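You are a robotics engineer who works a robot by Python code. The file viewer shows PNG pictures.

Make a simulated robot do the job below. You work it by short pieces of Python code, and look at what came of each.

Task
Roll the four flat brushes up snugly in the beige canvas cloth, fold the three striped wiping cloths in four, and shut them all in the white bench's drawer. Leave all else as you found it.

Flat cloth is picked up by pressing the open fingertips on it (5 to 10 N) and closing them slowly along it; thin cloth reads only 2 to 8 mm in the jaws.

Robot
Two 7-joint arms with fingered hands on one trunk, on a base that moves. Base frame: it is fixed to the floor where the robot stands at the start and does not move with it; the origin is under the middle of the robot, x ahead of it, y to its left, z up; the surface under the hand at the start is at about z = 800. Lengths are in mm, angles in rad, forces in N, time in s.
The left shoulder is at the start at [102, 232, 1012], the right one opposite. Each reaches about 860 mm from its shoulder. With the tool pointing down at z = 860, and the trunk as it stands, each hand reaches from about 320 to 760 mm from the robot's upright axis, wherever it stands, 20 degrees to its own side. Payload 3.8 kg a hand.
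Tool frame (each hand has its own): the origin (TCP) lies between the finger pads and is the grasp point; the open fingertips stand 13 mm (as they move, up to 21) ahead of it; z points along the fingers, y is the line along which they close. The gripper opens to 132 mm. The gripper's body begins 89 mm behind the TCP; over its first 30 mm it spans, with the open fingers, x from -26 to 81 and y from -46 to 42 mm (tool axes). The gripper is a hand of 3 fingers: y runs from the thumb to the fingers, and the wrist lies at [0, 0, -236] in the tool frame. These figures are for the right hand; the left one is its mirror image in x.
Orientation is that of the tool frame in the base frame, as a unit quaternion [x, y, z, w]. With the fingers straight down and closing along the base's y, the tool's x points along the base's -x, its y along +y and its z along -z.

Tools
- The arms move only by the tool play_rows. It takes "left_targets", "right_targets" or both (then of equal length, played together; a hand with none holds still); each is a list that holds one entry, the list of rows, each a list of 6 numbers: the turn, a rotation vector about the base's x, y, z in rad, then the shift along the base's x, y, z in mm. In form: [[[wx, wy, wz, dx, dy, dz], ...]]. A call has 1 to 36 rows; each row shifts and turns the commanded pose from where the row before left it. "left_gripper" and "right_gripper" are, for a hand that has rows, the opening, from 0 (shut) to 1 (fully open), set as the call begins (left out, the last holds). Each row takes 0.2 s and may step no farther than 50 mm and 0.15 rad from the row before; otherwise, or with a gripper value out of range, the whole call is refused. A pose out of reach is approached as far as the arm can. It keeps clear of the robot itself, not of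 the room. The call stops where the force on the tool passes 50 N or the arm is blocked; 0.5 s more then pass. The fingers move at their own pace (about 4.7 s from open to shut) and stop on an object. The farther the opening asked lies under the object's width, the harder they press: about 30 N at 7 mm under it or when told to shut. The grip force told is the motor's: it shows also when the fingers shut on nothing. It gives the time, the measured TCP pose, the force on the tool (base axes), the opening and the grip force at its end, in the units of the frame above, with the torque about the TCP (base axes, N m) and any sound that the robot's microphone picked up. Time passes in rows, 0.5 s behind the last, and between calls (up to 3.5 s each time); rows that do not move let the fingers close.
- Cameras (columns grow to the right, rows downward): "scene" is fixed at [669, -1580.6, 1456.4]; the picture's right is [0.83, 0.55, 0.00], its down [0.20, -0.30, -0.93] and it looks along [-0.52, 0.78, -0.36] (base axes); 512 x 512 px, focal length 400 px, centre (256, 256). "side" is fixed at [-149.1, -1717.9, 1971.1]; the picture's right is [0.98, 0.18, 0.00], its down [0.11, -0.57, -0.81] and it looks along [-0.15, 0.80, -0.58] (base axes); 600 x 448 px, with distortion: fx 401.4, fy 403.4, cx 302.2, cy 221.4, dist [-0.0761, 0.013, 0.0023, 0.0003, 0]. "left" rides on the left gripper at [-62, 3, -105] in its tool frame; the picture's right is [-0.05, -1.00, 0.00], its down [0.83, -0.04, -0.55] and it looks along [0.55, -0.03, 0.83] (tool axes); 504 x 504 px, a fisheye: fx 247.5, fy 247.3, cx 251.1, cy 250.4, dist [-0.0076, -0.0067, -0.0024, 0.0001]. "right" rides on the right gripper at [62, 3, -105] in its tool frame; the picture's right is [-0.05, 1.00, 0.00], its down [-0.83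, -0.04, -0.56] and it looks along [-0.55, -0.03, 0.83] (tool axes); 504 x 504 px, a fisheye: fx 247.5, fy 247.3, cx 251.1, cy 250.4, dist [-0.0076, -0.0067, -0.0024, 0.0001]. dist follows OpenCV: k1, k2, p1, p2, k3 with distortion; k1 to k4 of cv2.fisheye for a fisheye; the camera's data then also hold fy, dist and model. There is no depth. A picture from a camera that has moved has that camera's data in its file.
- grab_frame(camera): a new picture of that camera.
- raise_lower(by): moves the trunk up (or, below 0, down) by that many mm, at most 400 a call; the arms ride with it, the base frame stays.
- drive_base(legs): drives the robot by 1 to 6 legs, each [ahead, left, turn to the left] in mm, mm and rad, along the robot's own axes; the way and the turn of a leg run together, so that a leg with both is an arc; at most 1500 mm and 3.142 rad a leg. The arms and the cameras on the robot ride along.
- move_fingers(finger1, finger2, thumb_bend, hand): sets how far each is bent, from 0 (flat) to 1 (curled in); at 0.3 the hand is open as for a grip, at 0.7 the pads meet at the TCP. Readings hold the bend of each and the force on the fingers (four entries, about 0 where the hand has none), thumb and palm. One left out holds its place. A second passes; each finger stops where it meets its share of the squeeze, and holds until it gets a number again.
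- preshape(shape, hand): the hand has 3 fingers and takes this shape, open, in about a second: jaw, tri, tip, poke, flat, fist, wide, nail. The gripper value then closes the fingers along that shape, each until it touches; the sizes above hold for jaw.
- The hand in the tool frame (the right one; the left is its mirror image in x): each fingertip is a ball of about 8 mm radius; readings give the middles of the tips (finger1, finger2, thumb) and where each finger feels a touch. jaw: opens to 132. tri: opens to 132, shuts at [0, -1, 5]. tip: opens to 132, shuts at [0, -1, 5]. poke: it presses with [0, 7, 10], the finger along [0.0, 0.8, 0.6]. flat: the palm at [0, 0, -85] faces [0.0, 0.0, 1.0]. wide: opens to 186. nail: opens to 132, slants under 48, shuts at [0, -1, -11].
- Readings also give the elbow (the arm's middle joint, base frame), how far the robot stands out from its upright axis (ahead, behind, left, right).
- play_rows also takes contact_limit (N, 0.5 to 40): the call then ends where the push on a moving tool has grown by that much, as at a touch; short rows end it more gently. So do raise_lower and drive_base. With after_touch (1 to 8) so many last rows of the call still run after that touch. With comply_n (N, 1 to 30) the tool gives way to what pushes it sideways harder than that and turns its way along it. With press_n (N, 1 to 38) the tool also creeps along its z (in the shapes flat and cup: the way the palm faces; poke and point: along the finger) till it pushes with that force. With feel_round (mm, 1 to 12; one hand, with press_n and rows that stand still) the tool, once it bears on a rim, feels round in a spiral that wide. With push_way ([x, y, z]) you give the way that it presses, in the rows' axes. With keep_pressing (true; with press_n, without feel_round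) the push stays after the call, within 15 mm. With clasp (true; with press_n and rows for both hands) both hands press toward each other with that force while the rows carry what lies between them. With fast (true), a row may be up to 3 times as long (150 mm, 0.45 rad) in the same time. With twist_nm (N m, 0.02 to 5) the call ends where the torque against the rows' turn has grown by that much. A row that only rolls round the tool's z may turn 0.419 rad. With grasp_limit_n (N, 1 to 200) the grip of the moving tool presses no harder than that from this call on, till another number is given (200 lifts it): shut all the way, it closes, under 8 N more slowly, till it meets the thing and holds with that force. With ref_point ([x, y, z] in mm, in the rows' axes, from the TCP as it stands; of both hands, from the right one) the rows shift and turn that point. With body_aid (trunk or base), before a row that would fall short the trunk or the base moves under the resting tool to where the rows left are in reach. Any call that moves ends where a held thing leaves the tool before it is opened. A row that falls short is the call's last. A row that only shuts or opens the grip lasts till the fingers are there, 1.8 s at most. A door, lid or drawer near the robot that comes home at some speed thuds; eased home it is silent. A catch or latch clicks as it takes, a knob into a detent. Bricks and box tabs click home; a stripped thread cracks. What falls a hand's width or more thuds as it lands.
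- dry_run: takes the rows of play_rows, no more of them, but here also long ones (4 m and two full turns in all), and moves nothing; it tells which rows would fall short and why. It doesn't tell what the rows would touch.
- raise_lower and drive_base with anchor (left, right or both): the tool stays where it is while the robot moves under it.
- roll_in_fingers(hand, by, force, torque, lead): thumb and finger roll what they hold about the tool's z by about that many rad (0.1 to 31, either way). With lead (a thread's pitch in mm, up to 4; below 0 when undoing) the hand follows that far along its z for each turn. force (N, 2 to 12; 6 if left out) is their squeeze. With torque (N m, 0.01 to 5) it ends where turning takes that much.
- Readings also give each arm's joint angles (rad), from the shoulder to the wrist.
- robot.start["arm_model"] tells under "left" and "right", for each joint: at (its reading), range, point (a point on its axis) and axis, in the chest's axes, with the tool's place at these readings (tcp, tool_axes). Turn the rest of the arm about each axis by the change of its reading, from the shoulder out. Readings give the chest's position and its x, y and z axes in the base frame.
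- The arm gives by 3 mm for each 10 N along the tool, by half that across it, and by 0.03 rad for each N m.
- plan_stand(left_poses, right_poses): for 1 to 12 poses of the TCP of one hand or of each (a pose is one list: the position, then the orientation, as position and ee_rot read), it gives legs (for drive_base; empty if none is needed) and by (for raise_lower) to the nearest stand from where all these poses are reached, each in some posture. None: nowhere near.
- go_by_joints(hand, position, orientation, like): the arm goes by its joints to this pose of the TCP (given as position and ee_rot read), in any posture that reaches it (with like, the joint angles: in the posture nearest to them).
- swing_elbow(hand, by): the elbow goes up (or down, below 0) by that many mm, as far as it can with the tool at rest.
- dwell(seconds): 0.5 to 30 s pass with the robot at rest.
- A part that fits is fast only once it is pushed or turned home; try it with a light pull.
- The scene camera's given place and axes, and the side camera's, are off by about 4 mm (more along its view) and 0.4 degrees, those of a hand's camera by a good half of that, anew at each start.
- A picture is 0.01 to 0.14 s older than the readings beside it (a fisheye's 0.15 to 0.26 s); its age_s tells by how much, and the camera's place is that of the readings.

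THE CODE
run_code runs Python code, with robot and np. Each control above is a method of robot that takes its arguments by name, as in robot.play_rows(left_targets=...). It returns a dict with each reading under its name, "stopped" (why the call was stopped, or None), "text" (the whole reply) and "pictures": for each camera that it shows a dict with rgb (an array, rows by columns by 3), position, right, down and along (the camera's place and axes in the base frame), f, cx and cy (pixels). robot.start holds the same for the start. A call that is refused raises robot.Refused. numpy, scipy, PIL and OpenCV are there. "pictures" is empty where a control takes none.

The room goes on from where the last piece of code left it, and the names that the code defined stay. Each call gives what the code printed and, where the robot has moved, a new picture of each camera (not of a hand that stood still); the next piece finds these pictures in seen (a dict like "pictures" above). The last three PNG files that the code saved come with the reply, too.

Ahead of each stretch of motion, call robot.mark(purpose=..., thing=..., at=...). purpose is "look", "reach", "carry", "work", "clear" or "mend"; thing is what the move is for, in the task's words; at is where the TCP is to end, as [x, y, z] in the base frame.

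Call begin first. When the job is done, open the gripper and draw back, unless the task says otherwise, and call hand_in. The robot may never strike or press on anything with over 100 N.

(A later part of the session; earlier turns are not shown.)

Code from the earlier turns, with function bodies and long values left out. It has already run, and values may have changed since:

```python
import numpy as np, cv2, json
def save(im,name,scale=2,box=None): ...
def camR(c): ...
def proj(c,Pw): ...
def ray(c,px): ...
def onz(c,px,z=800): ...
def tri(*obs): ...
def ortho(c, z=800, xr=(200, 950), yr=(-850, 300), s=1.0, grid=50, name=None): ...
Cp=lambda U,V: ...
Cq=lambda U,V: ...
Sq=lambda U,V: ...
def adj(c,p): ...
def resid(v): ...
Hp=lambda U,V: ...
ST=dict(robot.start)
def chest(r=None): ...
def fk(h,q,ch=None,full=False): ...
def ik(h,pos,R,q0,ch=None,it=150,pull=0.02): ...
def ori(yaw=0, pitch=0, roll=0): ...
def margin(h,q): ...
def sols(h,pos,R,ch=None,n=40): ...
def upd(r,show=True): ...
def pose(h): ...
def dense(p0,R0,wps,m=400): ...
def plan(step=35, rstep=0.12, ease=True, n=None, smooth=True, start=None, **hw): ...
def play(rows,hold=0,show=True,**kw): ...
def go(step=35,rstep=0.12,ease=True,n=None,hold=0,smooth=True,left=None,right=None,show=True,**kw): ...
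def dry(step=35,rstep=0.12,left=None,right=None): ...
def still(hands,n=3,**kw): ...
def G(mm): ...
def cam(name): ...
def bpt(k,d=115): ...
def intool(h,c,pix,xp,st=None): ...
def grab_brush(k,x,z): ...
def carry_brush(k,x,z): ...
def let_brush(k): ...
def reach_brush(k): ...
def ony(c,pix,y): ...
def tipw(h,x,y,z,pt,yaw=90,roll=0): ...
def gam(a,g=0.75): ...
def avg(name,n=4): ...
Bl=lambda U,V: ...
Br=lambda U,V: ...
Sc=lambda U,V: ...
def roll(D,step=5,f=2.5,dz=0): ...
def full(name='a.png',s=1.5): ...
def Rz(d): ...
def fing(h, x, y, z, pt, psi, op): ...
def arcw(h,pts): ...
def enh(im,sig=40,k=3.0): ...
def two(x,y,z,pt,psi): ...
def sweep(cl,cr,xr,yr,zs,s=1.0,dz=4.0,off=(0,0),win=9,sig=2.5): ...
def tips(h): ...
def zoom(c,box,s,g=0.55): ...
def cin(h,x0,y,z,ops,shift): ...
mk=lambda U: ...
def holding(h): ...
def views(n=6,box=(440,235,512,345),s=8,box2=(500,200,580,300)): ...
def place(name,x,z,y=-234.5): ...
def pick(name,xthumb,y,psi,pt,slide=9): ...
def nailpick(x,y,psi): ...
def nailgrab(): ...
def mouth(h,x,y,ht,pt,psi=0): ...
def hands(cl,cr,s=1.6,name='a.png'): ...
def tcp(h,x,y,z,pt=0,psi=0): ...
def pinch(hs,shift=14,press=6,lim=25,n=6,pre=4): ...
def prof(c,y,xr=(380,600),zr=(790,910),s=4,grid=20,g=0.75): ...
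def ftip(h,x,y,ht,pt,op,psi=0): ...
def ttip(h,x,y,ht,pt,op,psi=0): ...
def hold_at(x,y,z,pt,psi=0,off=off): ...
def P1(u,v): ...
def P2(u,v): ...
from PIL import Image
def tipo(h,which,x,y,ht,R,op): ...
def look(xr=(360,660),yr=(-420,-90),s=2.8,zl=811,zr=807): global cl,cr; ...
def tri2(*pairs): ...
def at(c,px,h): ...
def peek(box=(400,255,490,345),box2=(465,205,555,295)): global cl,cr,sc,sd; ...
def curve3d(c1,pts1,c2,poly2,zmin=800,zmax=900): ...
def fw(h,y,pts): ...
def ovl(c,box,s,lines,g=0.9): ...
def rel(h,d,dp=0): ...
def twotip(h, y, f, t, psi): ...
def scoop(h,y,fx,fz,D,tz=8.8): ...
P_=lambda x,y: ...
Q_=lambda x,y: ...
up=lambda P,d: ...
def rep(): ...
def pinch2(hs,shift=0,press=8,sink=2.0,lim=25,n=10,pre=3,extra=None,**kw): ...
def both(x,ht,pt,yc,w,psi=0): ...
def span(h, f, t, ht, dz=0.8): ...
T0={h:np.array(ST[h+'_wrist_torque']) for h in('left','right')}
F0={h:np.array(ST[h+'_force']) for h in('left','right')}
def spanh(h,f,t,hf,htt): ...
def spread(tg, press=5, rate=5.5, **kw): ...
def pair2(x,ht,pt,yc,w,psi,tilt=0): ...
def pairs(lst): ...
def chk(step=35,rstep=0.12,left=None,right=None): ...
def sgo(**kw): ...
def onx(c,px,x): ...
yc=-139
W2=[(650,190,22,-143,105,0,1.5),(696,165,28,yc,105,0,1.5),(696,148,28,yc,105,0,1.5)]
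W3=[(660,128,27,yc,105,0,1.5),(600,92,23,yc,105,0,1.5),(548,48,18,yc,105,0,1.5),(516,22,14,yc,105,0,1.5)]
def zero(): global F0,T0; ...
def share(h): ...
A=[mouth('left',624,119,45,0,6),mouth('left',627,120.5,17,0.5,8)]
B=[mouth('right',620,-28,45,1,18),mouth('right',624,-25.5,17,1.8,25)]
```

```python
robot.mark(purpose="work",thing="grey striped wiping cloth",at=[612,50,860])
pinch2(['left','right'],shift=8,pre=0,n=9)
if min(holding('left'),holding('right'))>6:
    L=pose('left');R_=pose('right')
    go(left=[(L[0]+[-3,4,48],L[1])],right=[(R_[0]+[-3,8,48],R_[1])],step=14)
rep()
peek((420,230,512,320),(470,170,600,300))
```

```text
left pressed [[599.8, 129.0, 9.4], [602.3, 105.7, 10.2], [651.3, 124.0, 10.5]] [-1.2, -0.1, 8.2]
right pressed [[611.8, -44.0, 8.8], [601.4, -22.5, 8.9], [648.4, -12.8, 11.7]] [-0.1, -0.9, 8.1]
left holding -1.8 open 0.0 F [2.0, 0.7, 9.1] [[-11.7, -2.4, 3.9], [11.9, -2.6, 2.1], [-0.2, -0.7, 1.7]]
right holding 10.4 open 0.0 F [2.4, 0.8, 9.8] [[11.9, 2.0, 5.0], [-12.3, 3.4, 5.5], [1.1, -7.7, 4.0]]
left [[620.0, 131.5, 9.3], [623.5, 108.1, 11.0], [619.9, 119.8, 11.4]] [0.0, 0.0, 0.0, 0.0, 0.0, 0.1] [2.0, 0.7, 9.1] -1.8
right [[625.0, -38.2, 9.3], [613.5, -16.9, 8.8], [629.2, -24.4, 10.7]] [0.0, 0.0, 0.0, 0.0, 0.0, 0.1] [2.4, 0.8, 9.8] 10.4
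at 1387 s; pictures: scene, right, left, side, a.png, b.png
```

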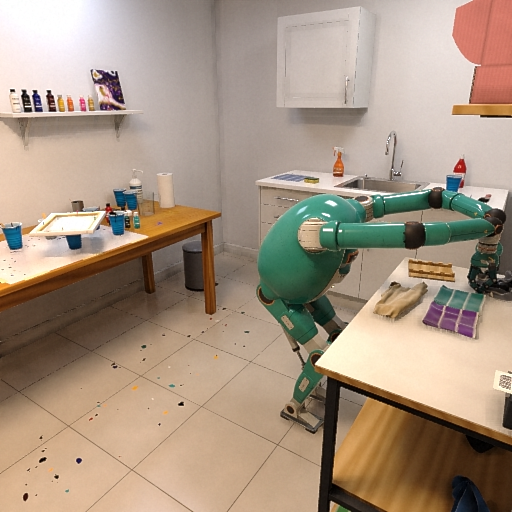

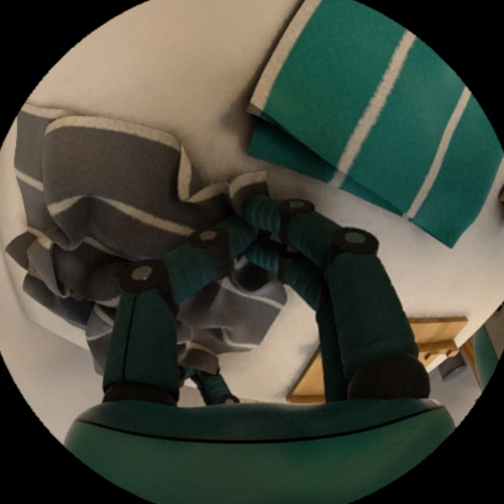

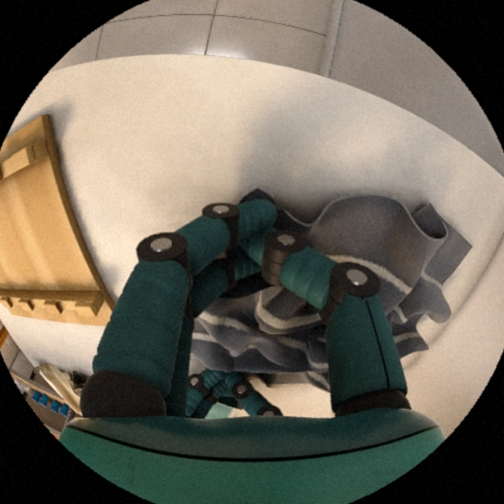

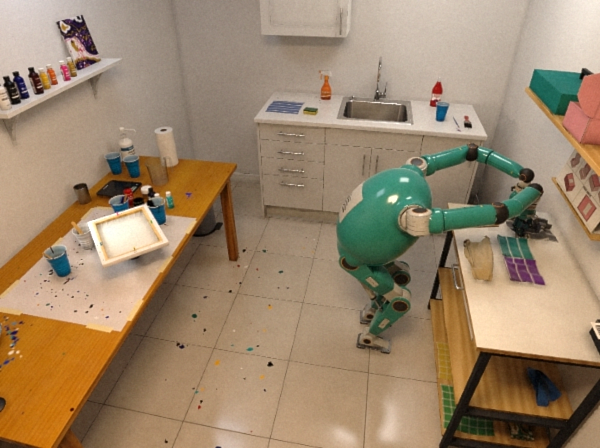

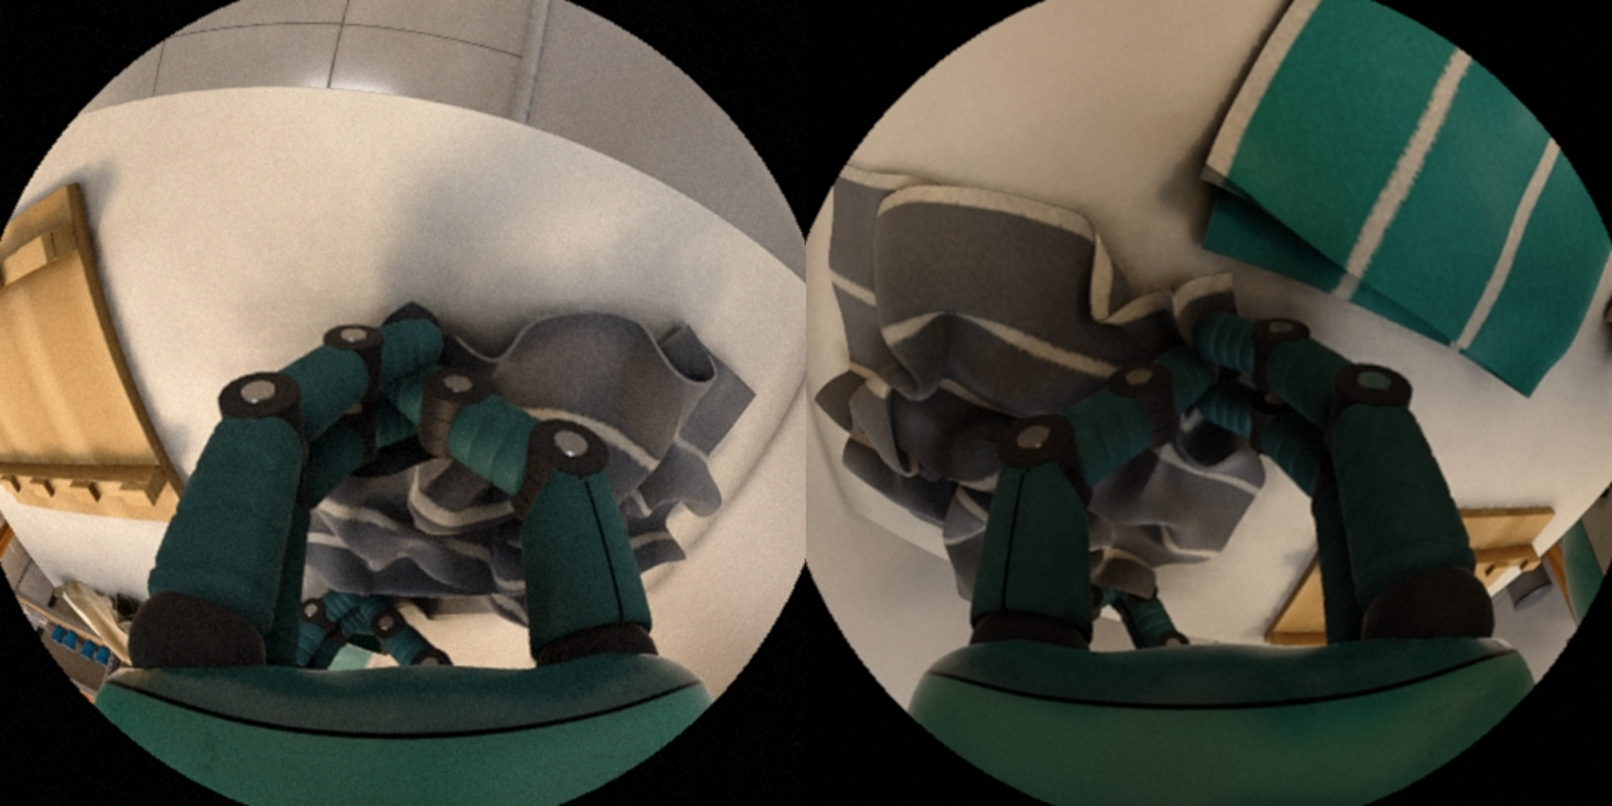

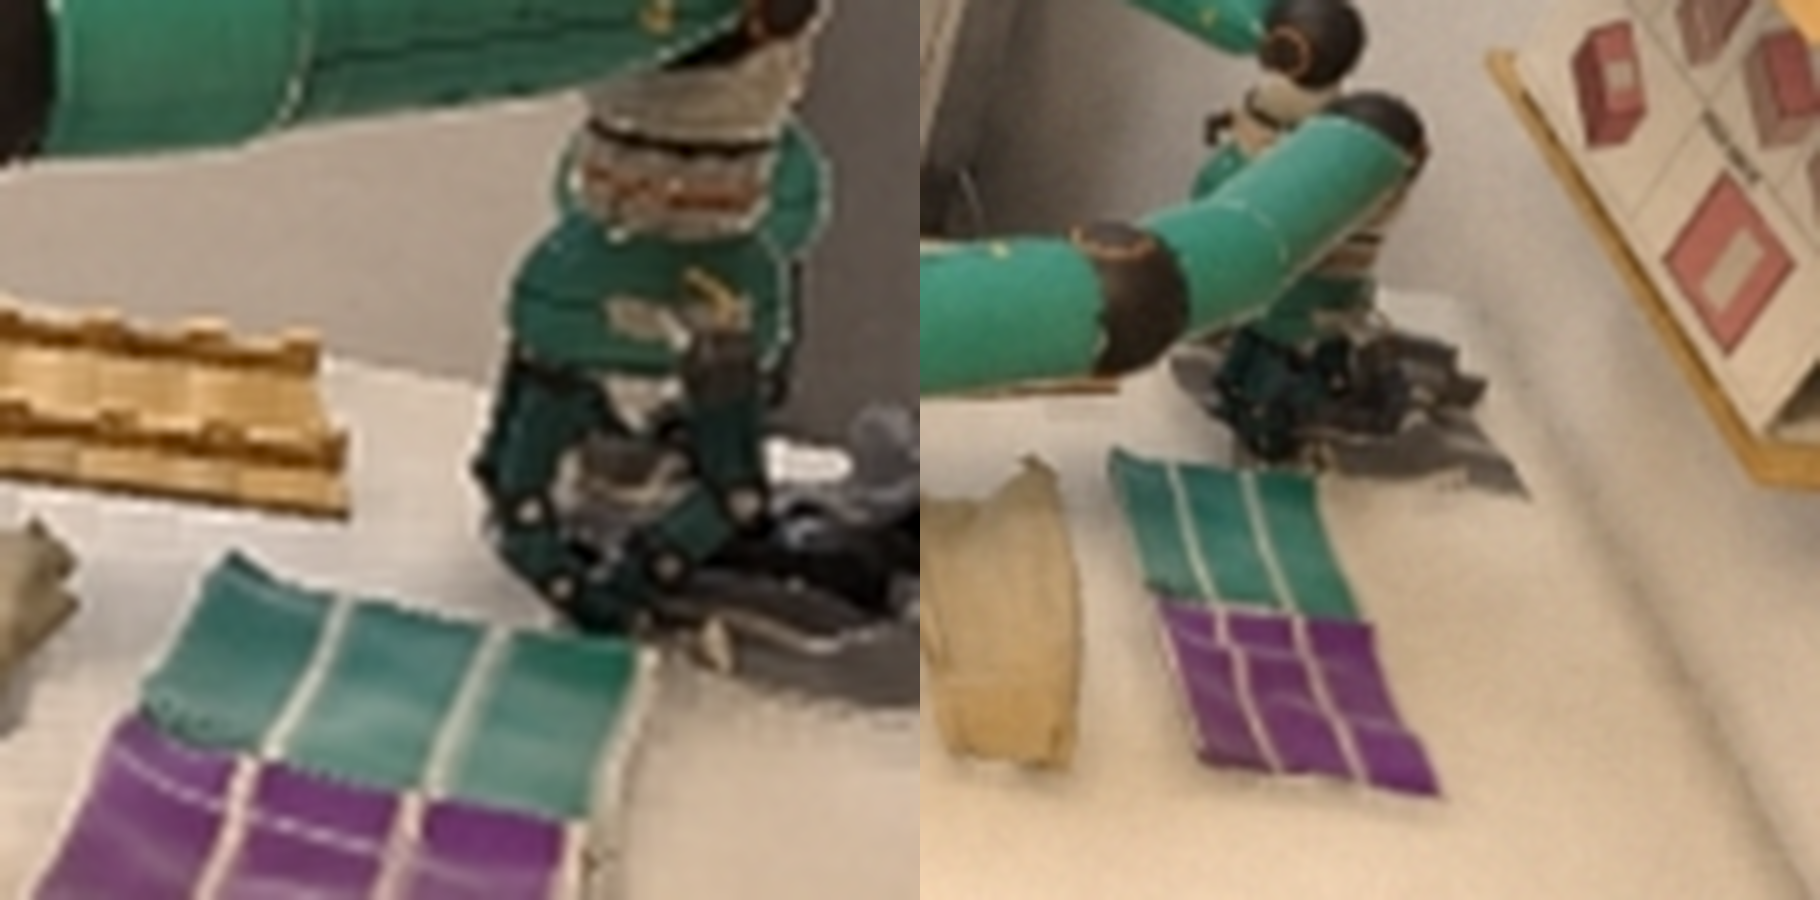

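```python
print(ST['left_grasp_force'],ST['right_grasp_force'])
L=pose('left');R_=pose('right')
go(left=[(L[0]+[-3,2,42],L[1])],right=[(R_[0]+[-3,8,42],R_[1])],step=14)
rep()
look((540,740),(-100,180),3,807.5,803.5)
```

```text
25.3 25.1
t=1388.3 stop=None
 l p=[613.1, 121.9, 856.9] F=[-0.8, -0.2, 0.4] open=0.0 g=25.3
 r p=[617.8, -19.0, 853.7] F=[0.1, -0.8, -0.4] open=0.0 g=24.7
left [[616.9, 133.3, 47.2], [620.4, 110.5, 48.1], [616.5, 122.1, 48.6]] [0.1, 0.0, 0.0, 0.0, 0.1, 0.0] [-0.8, -0.2, 0.4] -2.1
right [[621.2, -30.6, 45.9], [609.7, -9.2, 45.4], [625.3, -16.7, 47.2]] [0.1, 0.0, 0.1, 0.0, 0.0, 0.1] [0.1, -0.8, -0.4] 10.4
at 1389 s; pictures: scene, right, left, side, a.png, c.png
```

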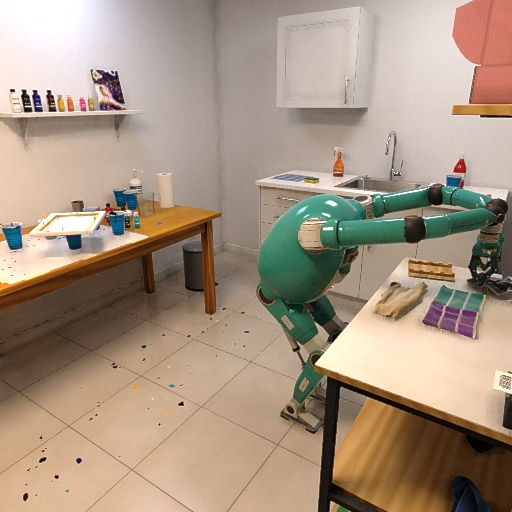

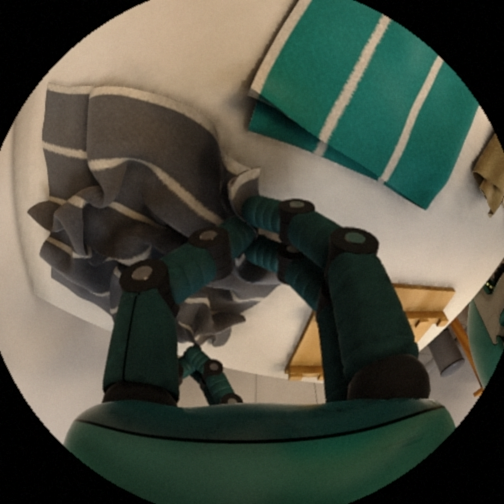

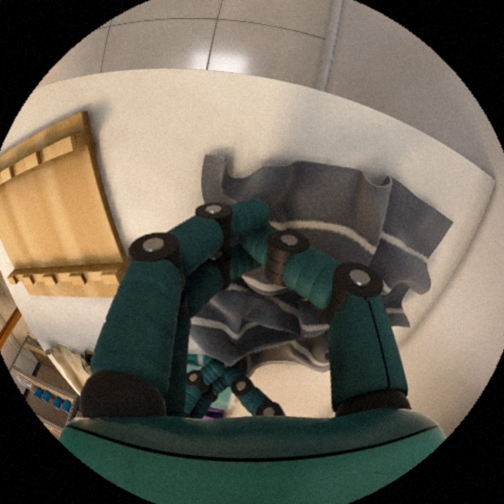

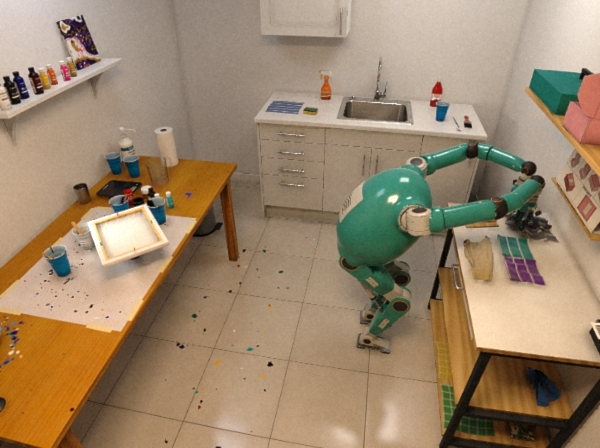

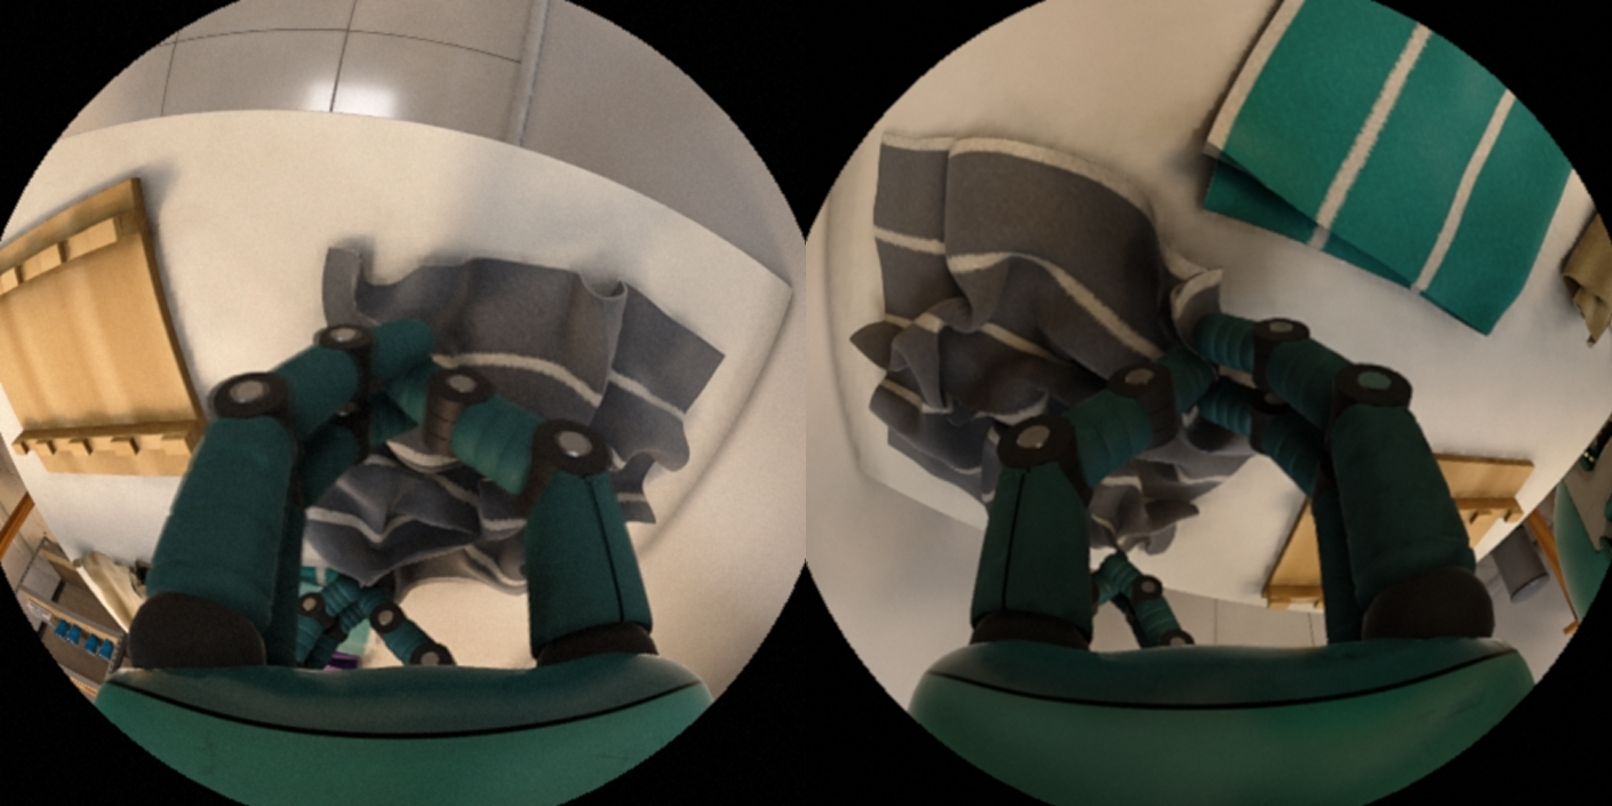

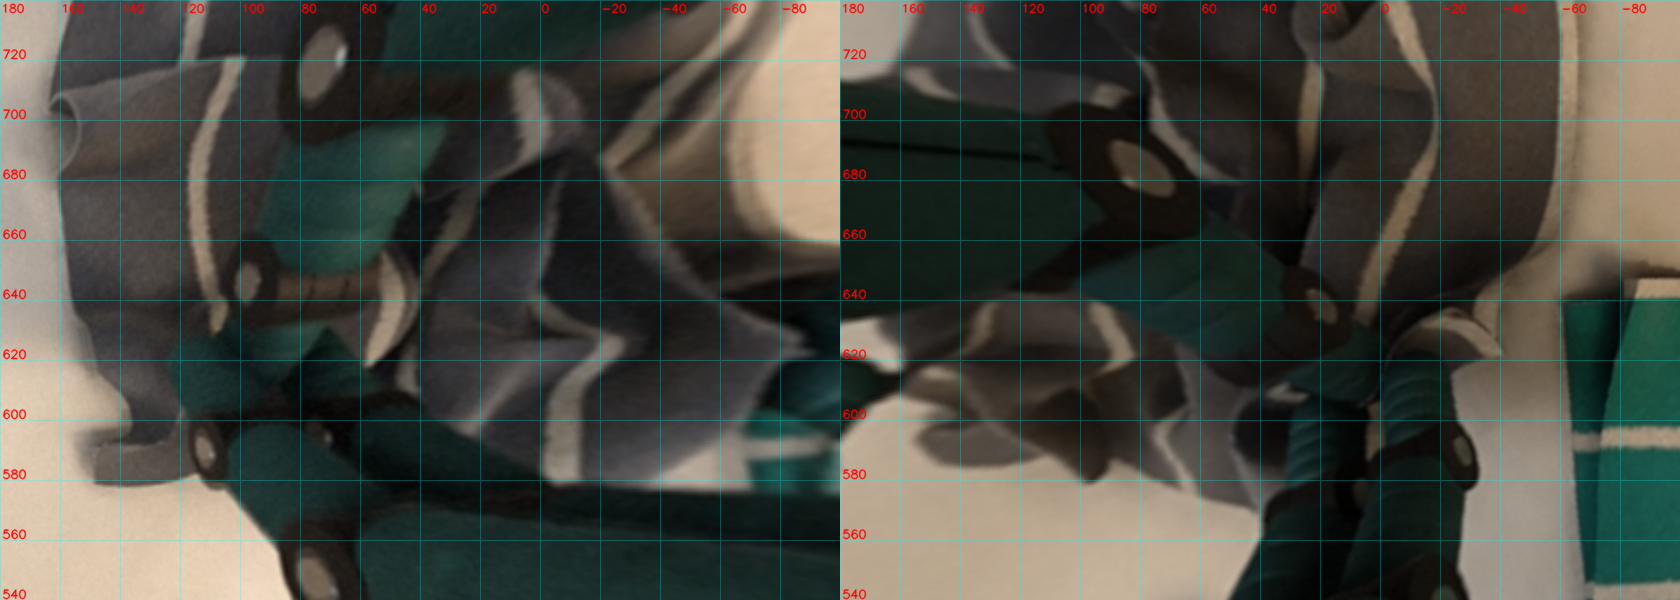

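```python
robot.mark(purpose="mend",thing="grey striped wiping cloth",at=[612,128,860])
sgo(left=[mouth('left',612,127,48,0,8)],n=7,left_gripper=G(40),hold=1)
cl=avg('left',5)
Image.fromarray(np.hstack([(255*(ortho(cl,807.5,(545,725),(20,190),s=5,grid=20)/255.)**0.65).astype(np.uint8),zoom(cl,(160,120,340,300),5,0.6)])).save('c.png')
```

```text
t=1391.2 stop=None
 l p=[608.6, 126.8, 859.5] F=[-0.6, -0.2, 0.5] open=40.1 g=0.0
 r p=[617.8, -19.1, 853.4] F=[0.1, -0.8, -0.4] open=0.0 g=24.6
at 1391 s; pictures: scene, left, side, c.png
```

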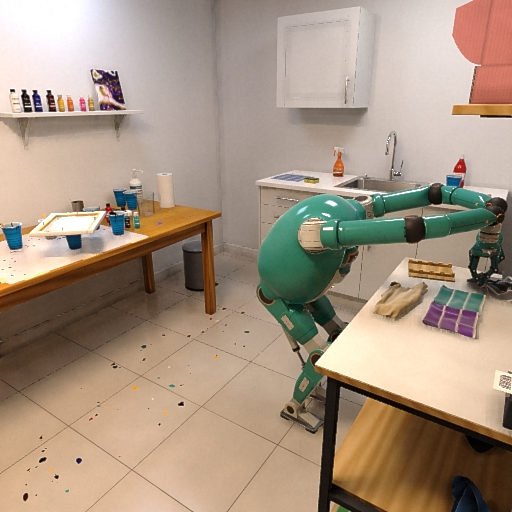

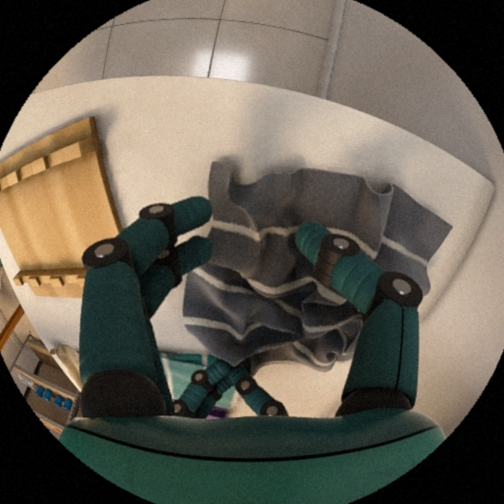

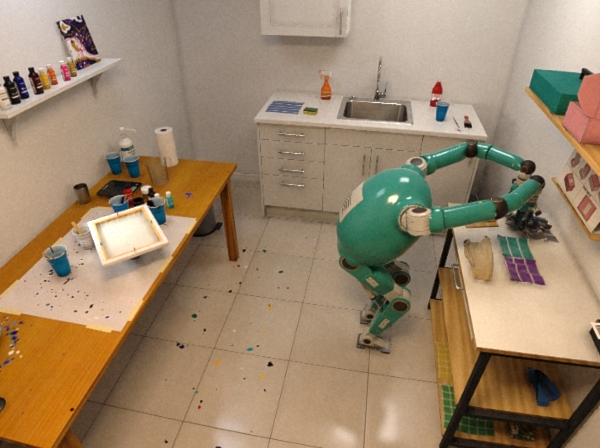

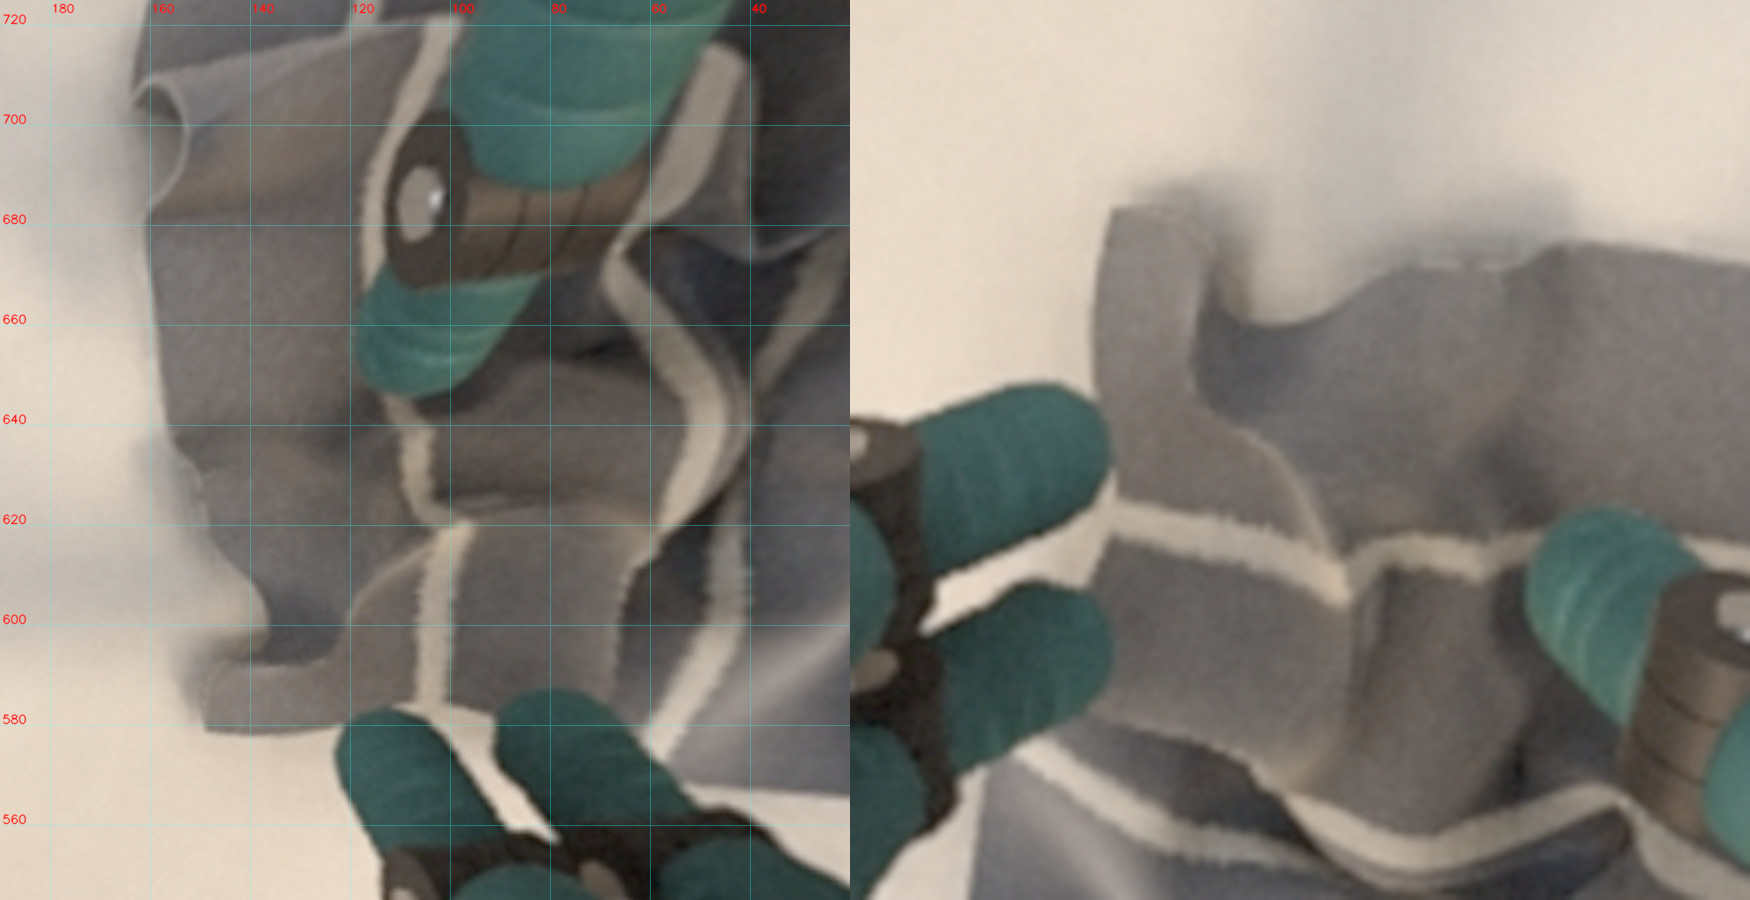

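```python
robot.mark(purpose="mend",thing="grey striped wiping cloth",at=[625,121,815])
sgo(left=[mouth('left',623,122,26,0,8),mouth('left',625.5,121,10.5,0,8)],step=16,show=False); rep()
pinch2(['left'],shift=0,pre=4,n=10)
if holding('left')>6:
    L=pose('left')
    go(left=[(L[0]+[-5,2,42],L[1])],step=14)
rep()
look((540,740),(-100,180),3,807.5,803.5)
```

```text
left [[596.2, 128.3, 10.4], [598.9, 105.2, 10.3], [653.9, 125.4, 12.1]] [0.1, 0.1, 0.0, 0.1, 0.0, 0.0] [-0.5, -0.3, 2.2] 57.0
right [[621.2, -30.6, 45.6], [609.7, -9.2, 45.1], [625.3, -16.7, 46.9]] [0.0, 0.0, 0.0, 0.0, 0.1, 0.1] [0.1, -0.9, -0.3] 10.4
left pressed [[596.2, 129.0, 9.8], [598.4, 105.5, 9.5], [653.4, 125.7, 11.1]] [-0.8, 0.7, 7.9]
left holding 13.5 open 0.2 F [-1.2, 0.8, 11.2] [[-11.8, 8.4, 5.5], [12.2, 4.4, 5.7], [0.1, -7.1, 3.7]]
t=1400.4 stop=None
 l p=[618.0, 123.1, 858.2] F=[-0.6, 0.0, 0.4] open=0.0 g=25.4
 r p=[617.6, -19.2, 852.9] F=[0.0, -0.8, -0.2] open=0.0 g=25.4
left [[612.1, 134.3, 48.1], [618.0, 110.4, 47.5], [627.1, 124.3, 49.8]] [0.0, 0.1, 0.0, 0.1, 0.0, 0.0] [-0.6, 0.0, 0.4] 12.2
right [[621.0, -30.8, 45.1], [609.5, -9.4, 44.6], [625.1, -16.9, 46.4]] [0.1, 0.0, 0.1, 0.0, 0.0, 0.0] [0.0, -0.8, -0.2] 10.4
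at 1400 s; pictures: scene, left, side, a.png, c.png
```

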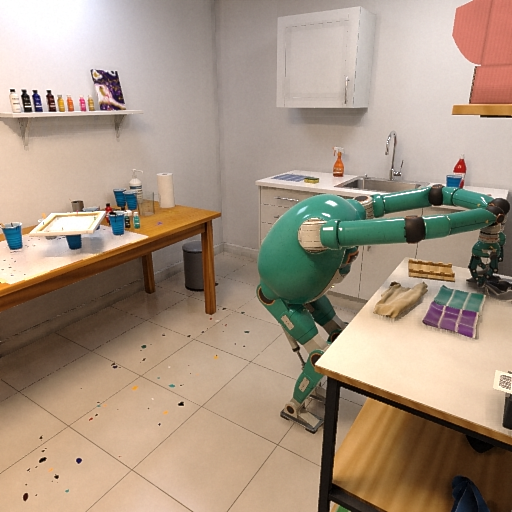

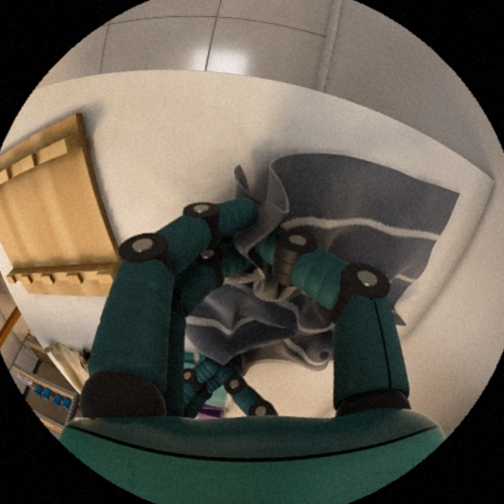

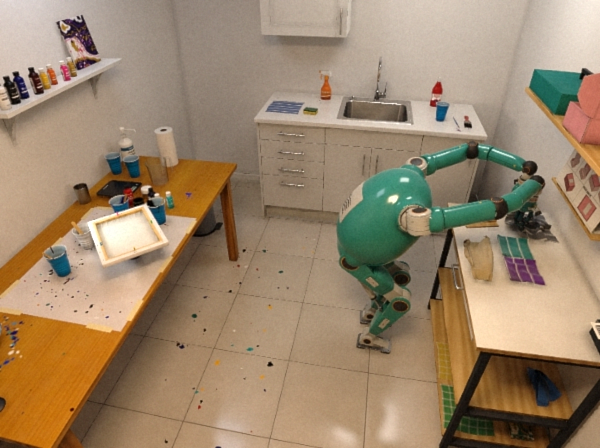

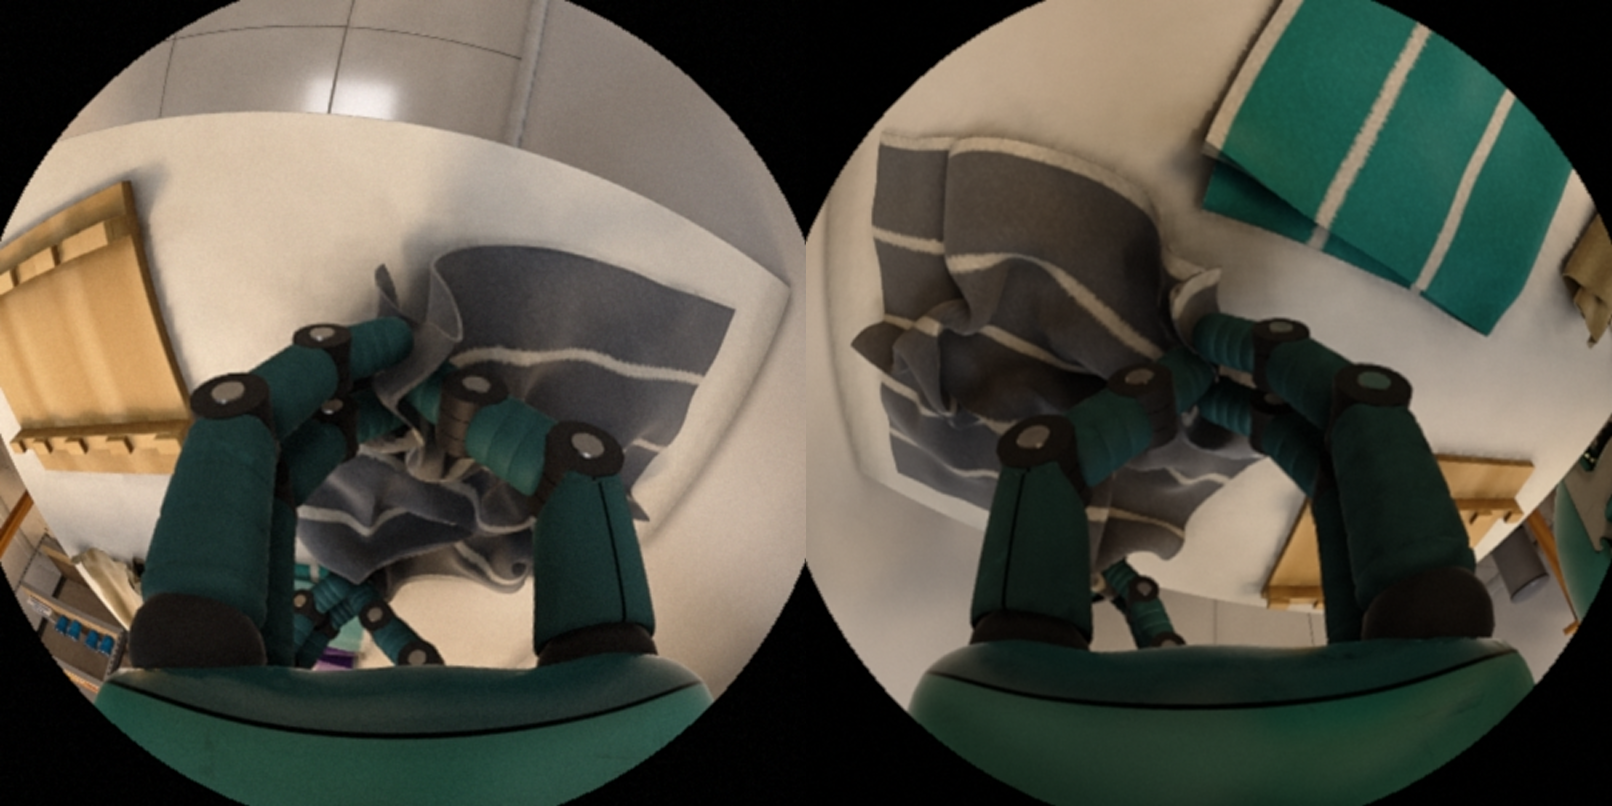

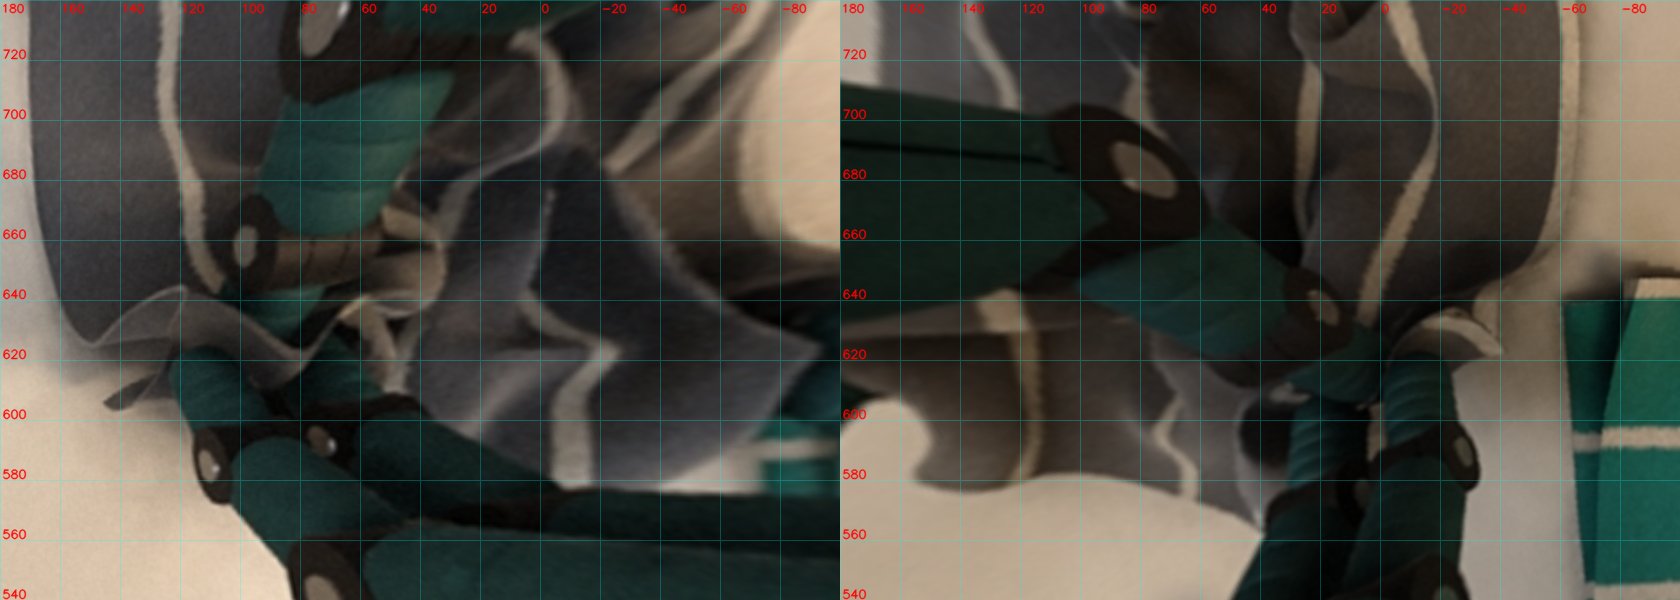

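```python
robot.mark(purpose="carry",thing="grey striped wiping cloth",at=[565,80,1100])
WL=[mouth('left',612,160,130,12,6),mouth('left',595,186,230,22,3),mouth('left',565,182,298,24,0)]
WR=[mouth('right',610,-10,130,12,16),mouth('right',595,-14,230,22,6),mouth('right',565,-28,305,24,0)]
sgo(left=WL,right=WR,step=28,hold=2); rep()
peek((400,150,512,330),(460,120,600,300))
```

```text
t=1403.3 stop=None
 l p=[559.7, 182.9, 1108.3] F=[-0.1, 0.1, 0.5] open=0.0 g=24.4
 r p=[562.7, -28.2, 1112.5] F=[0.1, -0.5, -0.4] open=0.0 g=25.3
left [[558.4, 194.5, 295.2], [560.0, 170.6, 295.1], [569.1, 183.2, 302.5]] [0.0, 0.0, 0.0, 0.0, 0.0, 0.0] [-0.1, 0.1, 0.5] 12.0
right [[562.9, -40.1, 304.4], [562.9, -16.0, 304.4], [570.3, -28.0, 310.2]] [0.1, 0.1, 0.0, 0.1, 0.0, 0.0] [0.1, -0.5, -0.4] 9.1
at 1406 s; pictures: scene, right, left, side, a.png, b.png
```

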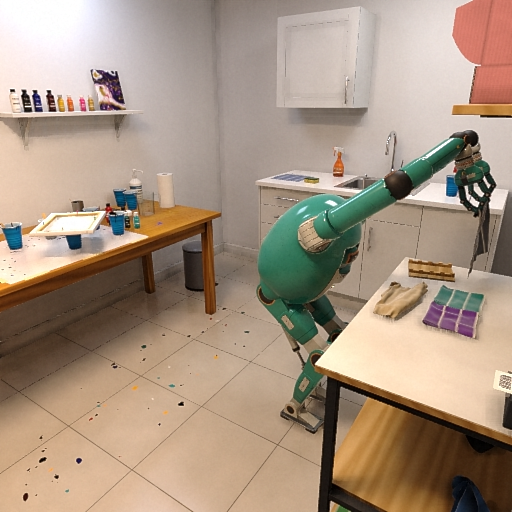

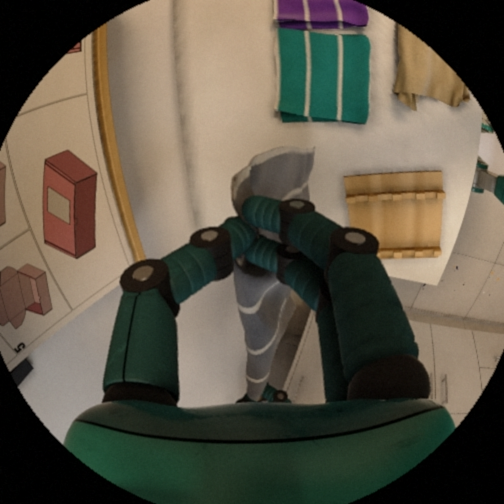

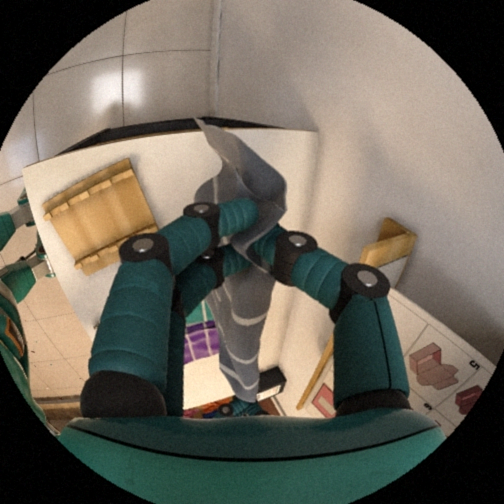

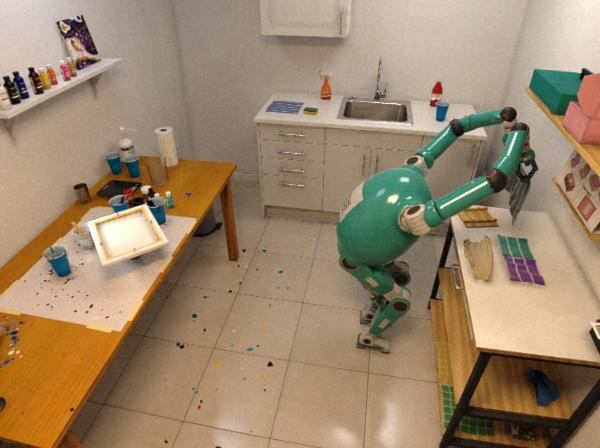

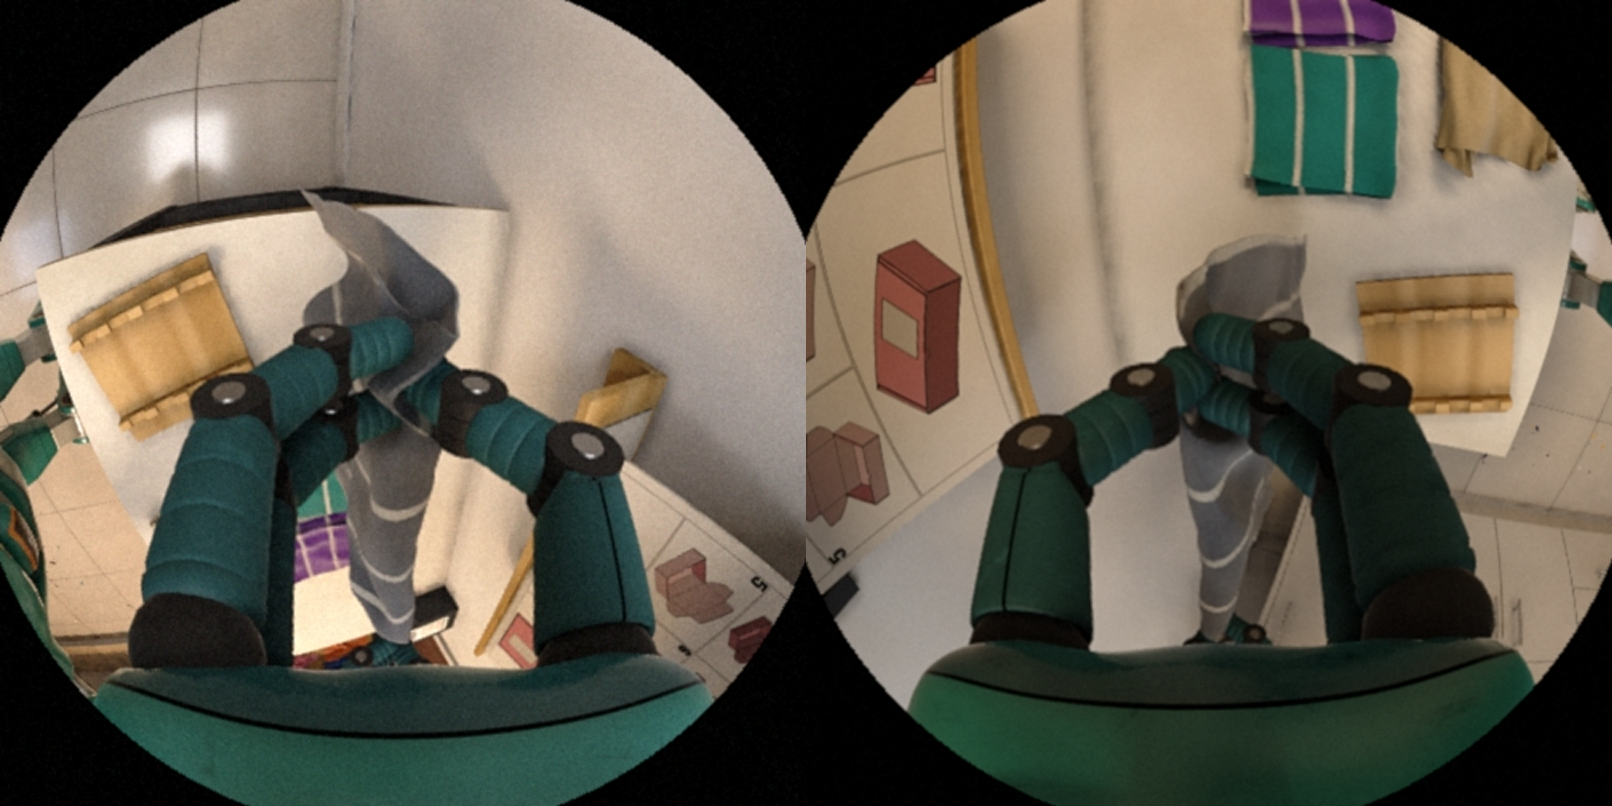

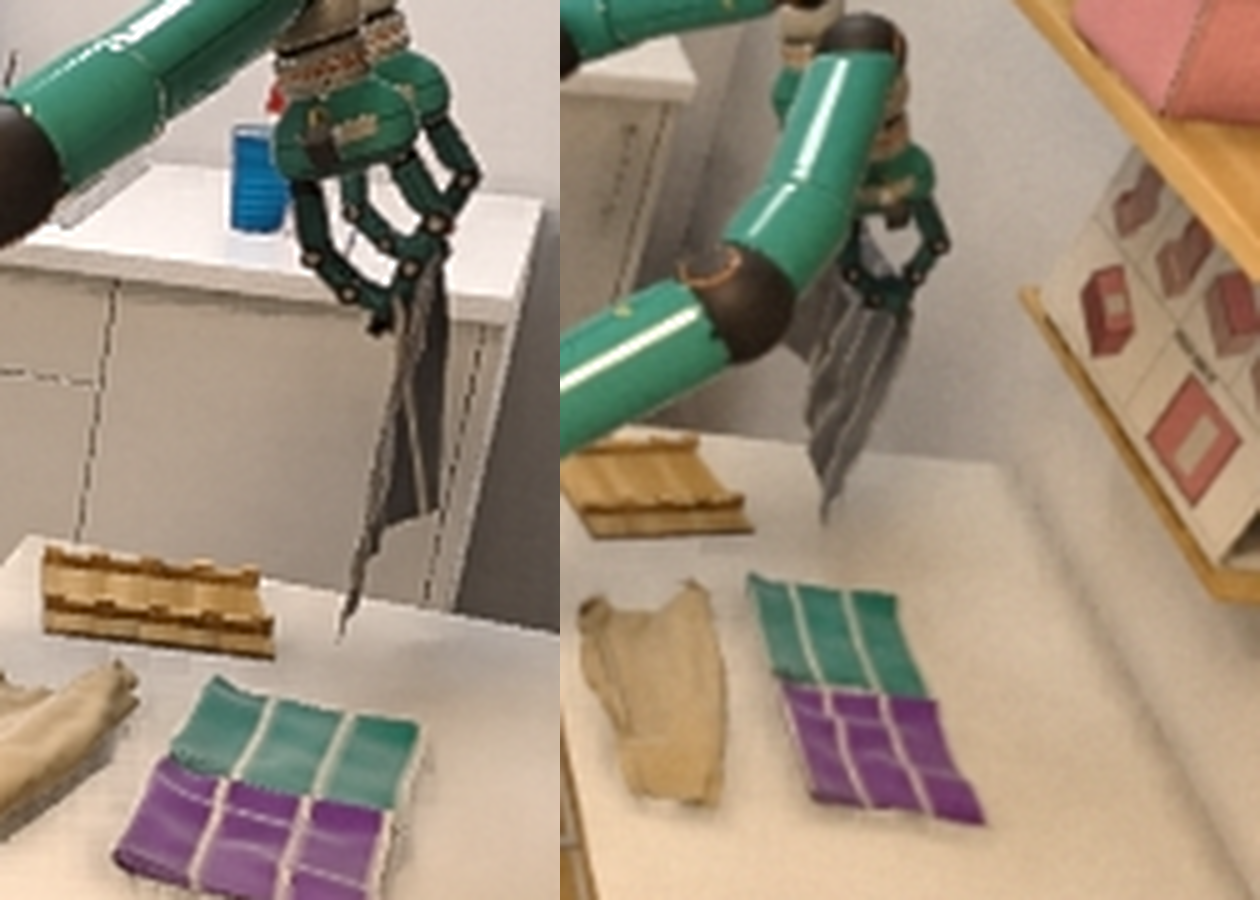

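```python
robot.mark(purpose="carry",thing="grey striped wiping cloth",at=[295,-565,1080])
upd(robot.drive_base(legs=[[2,-482,0.008]])); print(ST['robot x, y, heading']); rep()
WL=[mouth('left',520,-420,290,16,0),mouth('left',400,-450,280,0,0),mouth('left',295,-452,262,-12,0)]
WR=[mouth('right',520,-636,302,16,0),mouth('right',400,-670,296,0,0),mouth('right',295,-676,282,-12,0)]
sgo(left=WL,right=WR,step=32,hold=2); rep()
peek((290,200,450,400),(400,180,580,360))
```

```text
t=1410.1 stop=None
 l p=[556.8, -294.9, 1108.7] F=[-0.1, 0.5, 0.7] open=0.0 g=24.7
 r p=[560.8, -505.3, 1112.0] F=[-0.3, -1.0, -0.4] open=0.0 g=25.4
[-13.9, -552.5, -0.003]
left [[555.5, -283.3, 295.6], [557.2, -307.2, 295.4], [566.2, -294.6, 302.9]] [0.0, 0.1, 0.0, 0.0, 0.0, 0.1] [-0.1, 0.5, 0.7] 12.0
right [[561.1, -517.2, 303.9], [560.9, -493.1, 303.9], [568.4, -505.1, 309.7]] [0.1, 0.1, 0.0, 0.0, 0.0, 0.0] [-0.3, -1.0, -0.4] 9.1
t=1414.0 stop=None
 l p=[293.1, -450.4, 1073.4] F=[-0.8, -0.1, 0.0] open=0.0 g=25.7
 r p=[295.7, -674.4, 1089.8] F=[0.2, -0.7, -0.3] open=0.0 g=24.9
left [[288.8, -438.8, 263.9], [290.1, -462.7, 263.0], [301.8, -450.1, 263.7]] [0.1, 0.0, 0.1, 0.0, 0.0, 0.0] [-0.8, -0.1, 0.0] 12.0
right [[292.3, -685.8, 283.6], [292.7, -662.2, 282.6], [301.7, -674.5, 281.3]] [0.0, 0.0, 0.0, 0.0, 0.0, 0.0] [0.2, -0.7, -0.3] 9.4
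at 1417 s; pictures: scene, right, left, side, a.png, b.png
```

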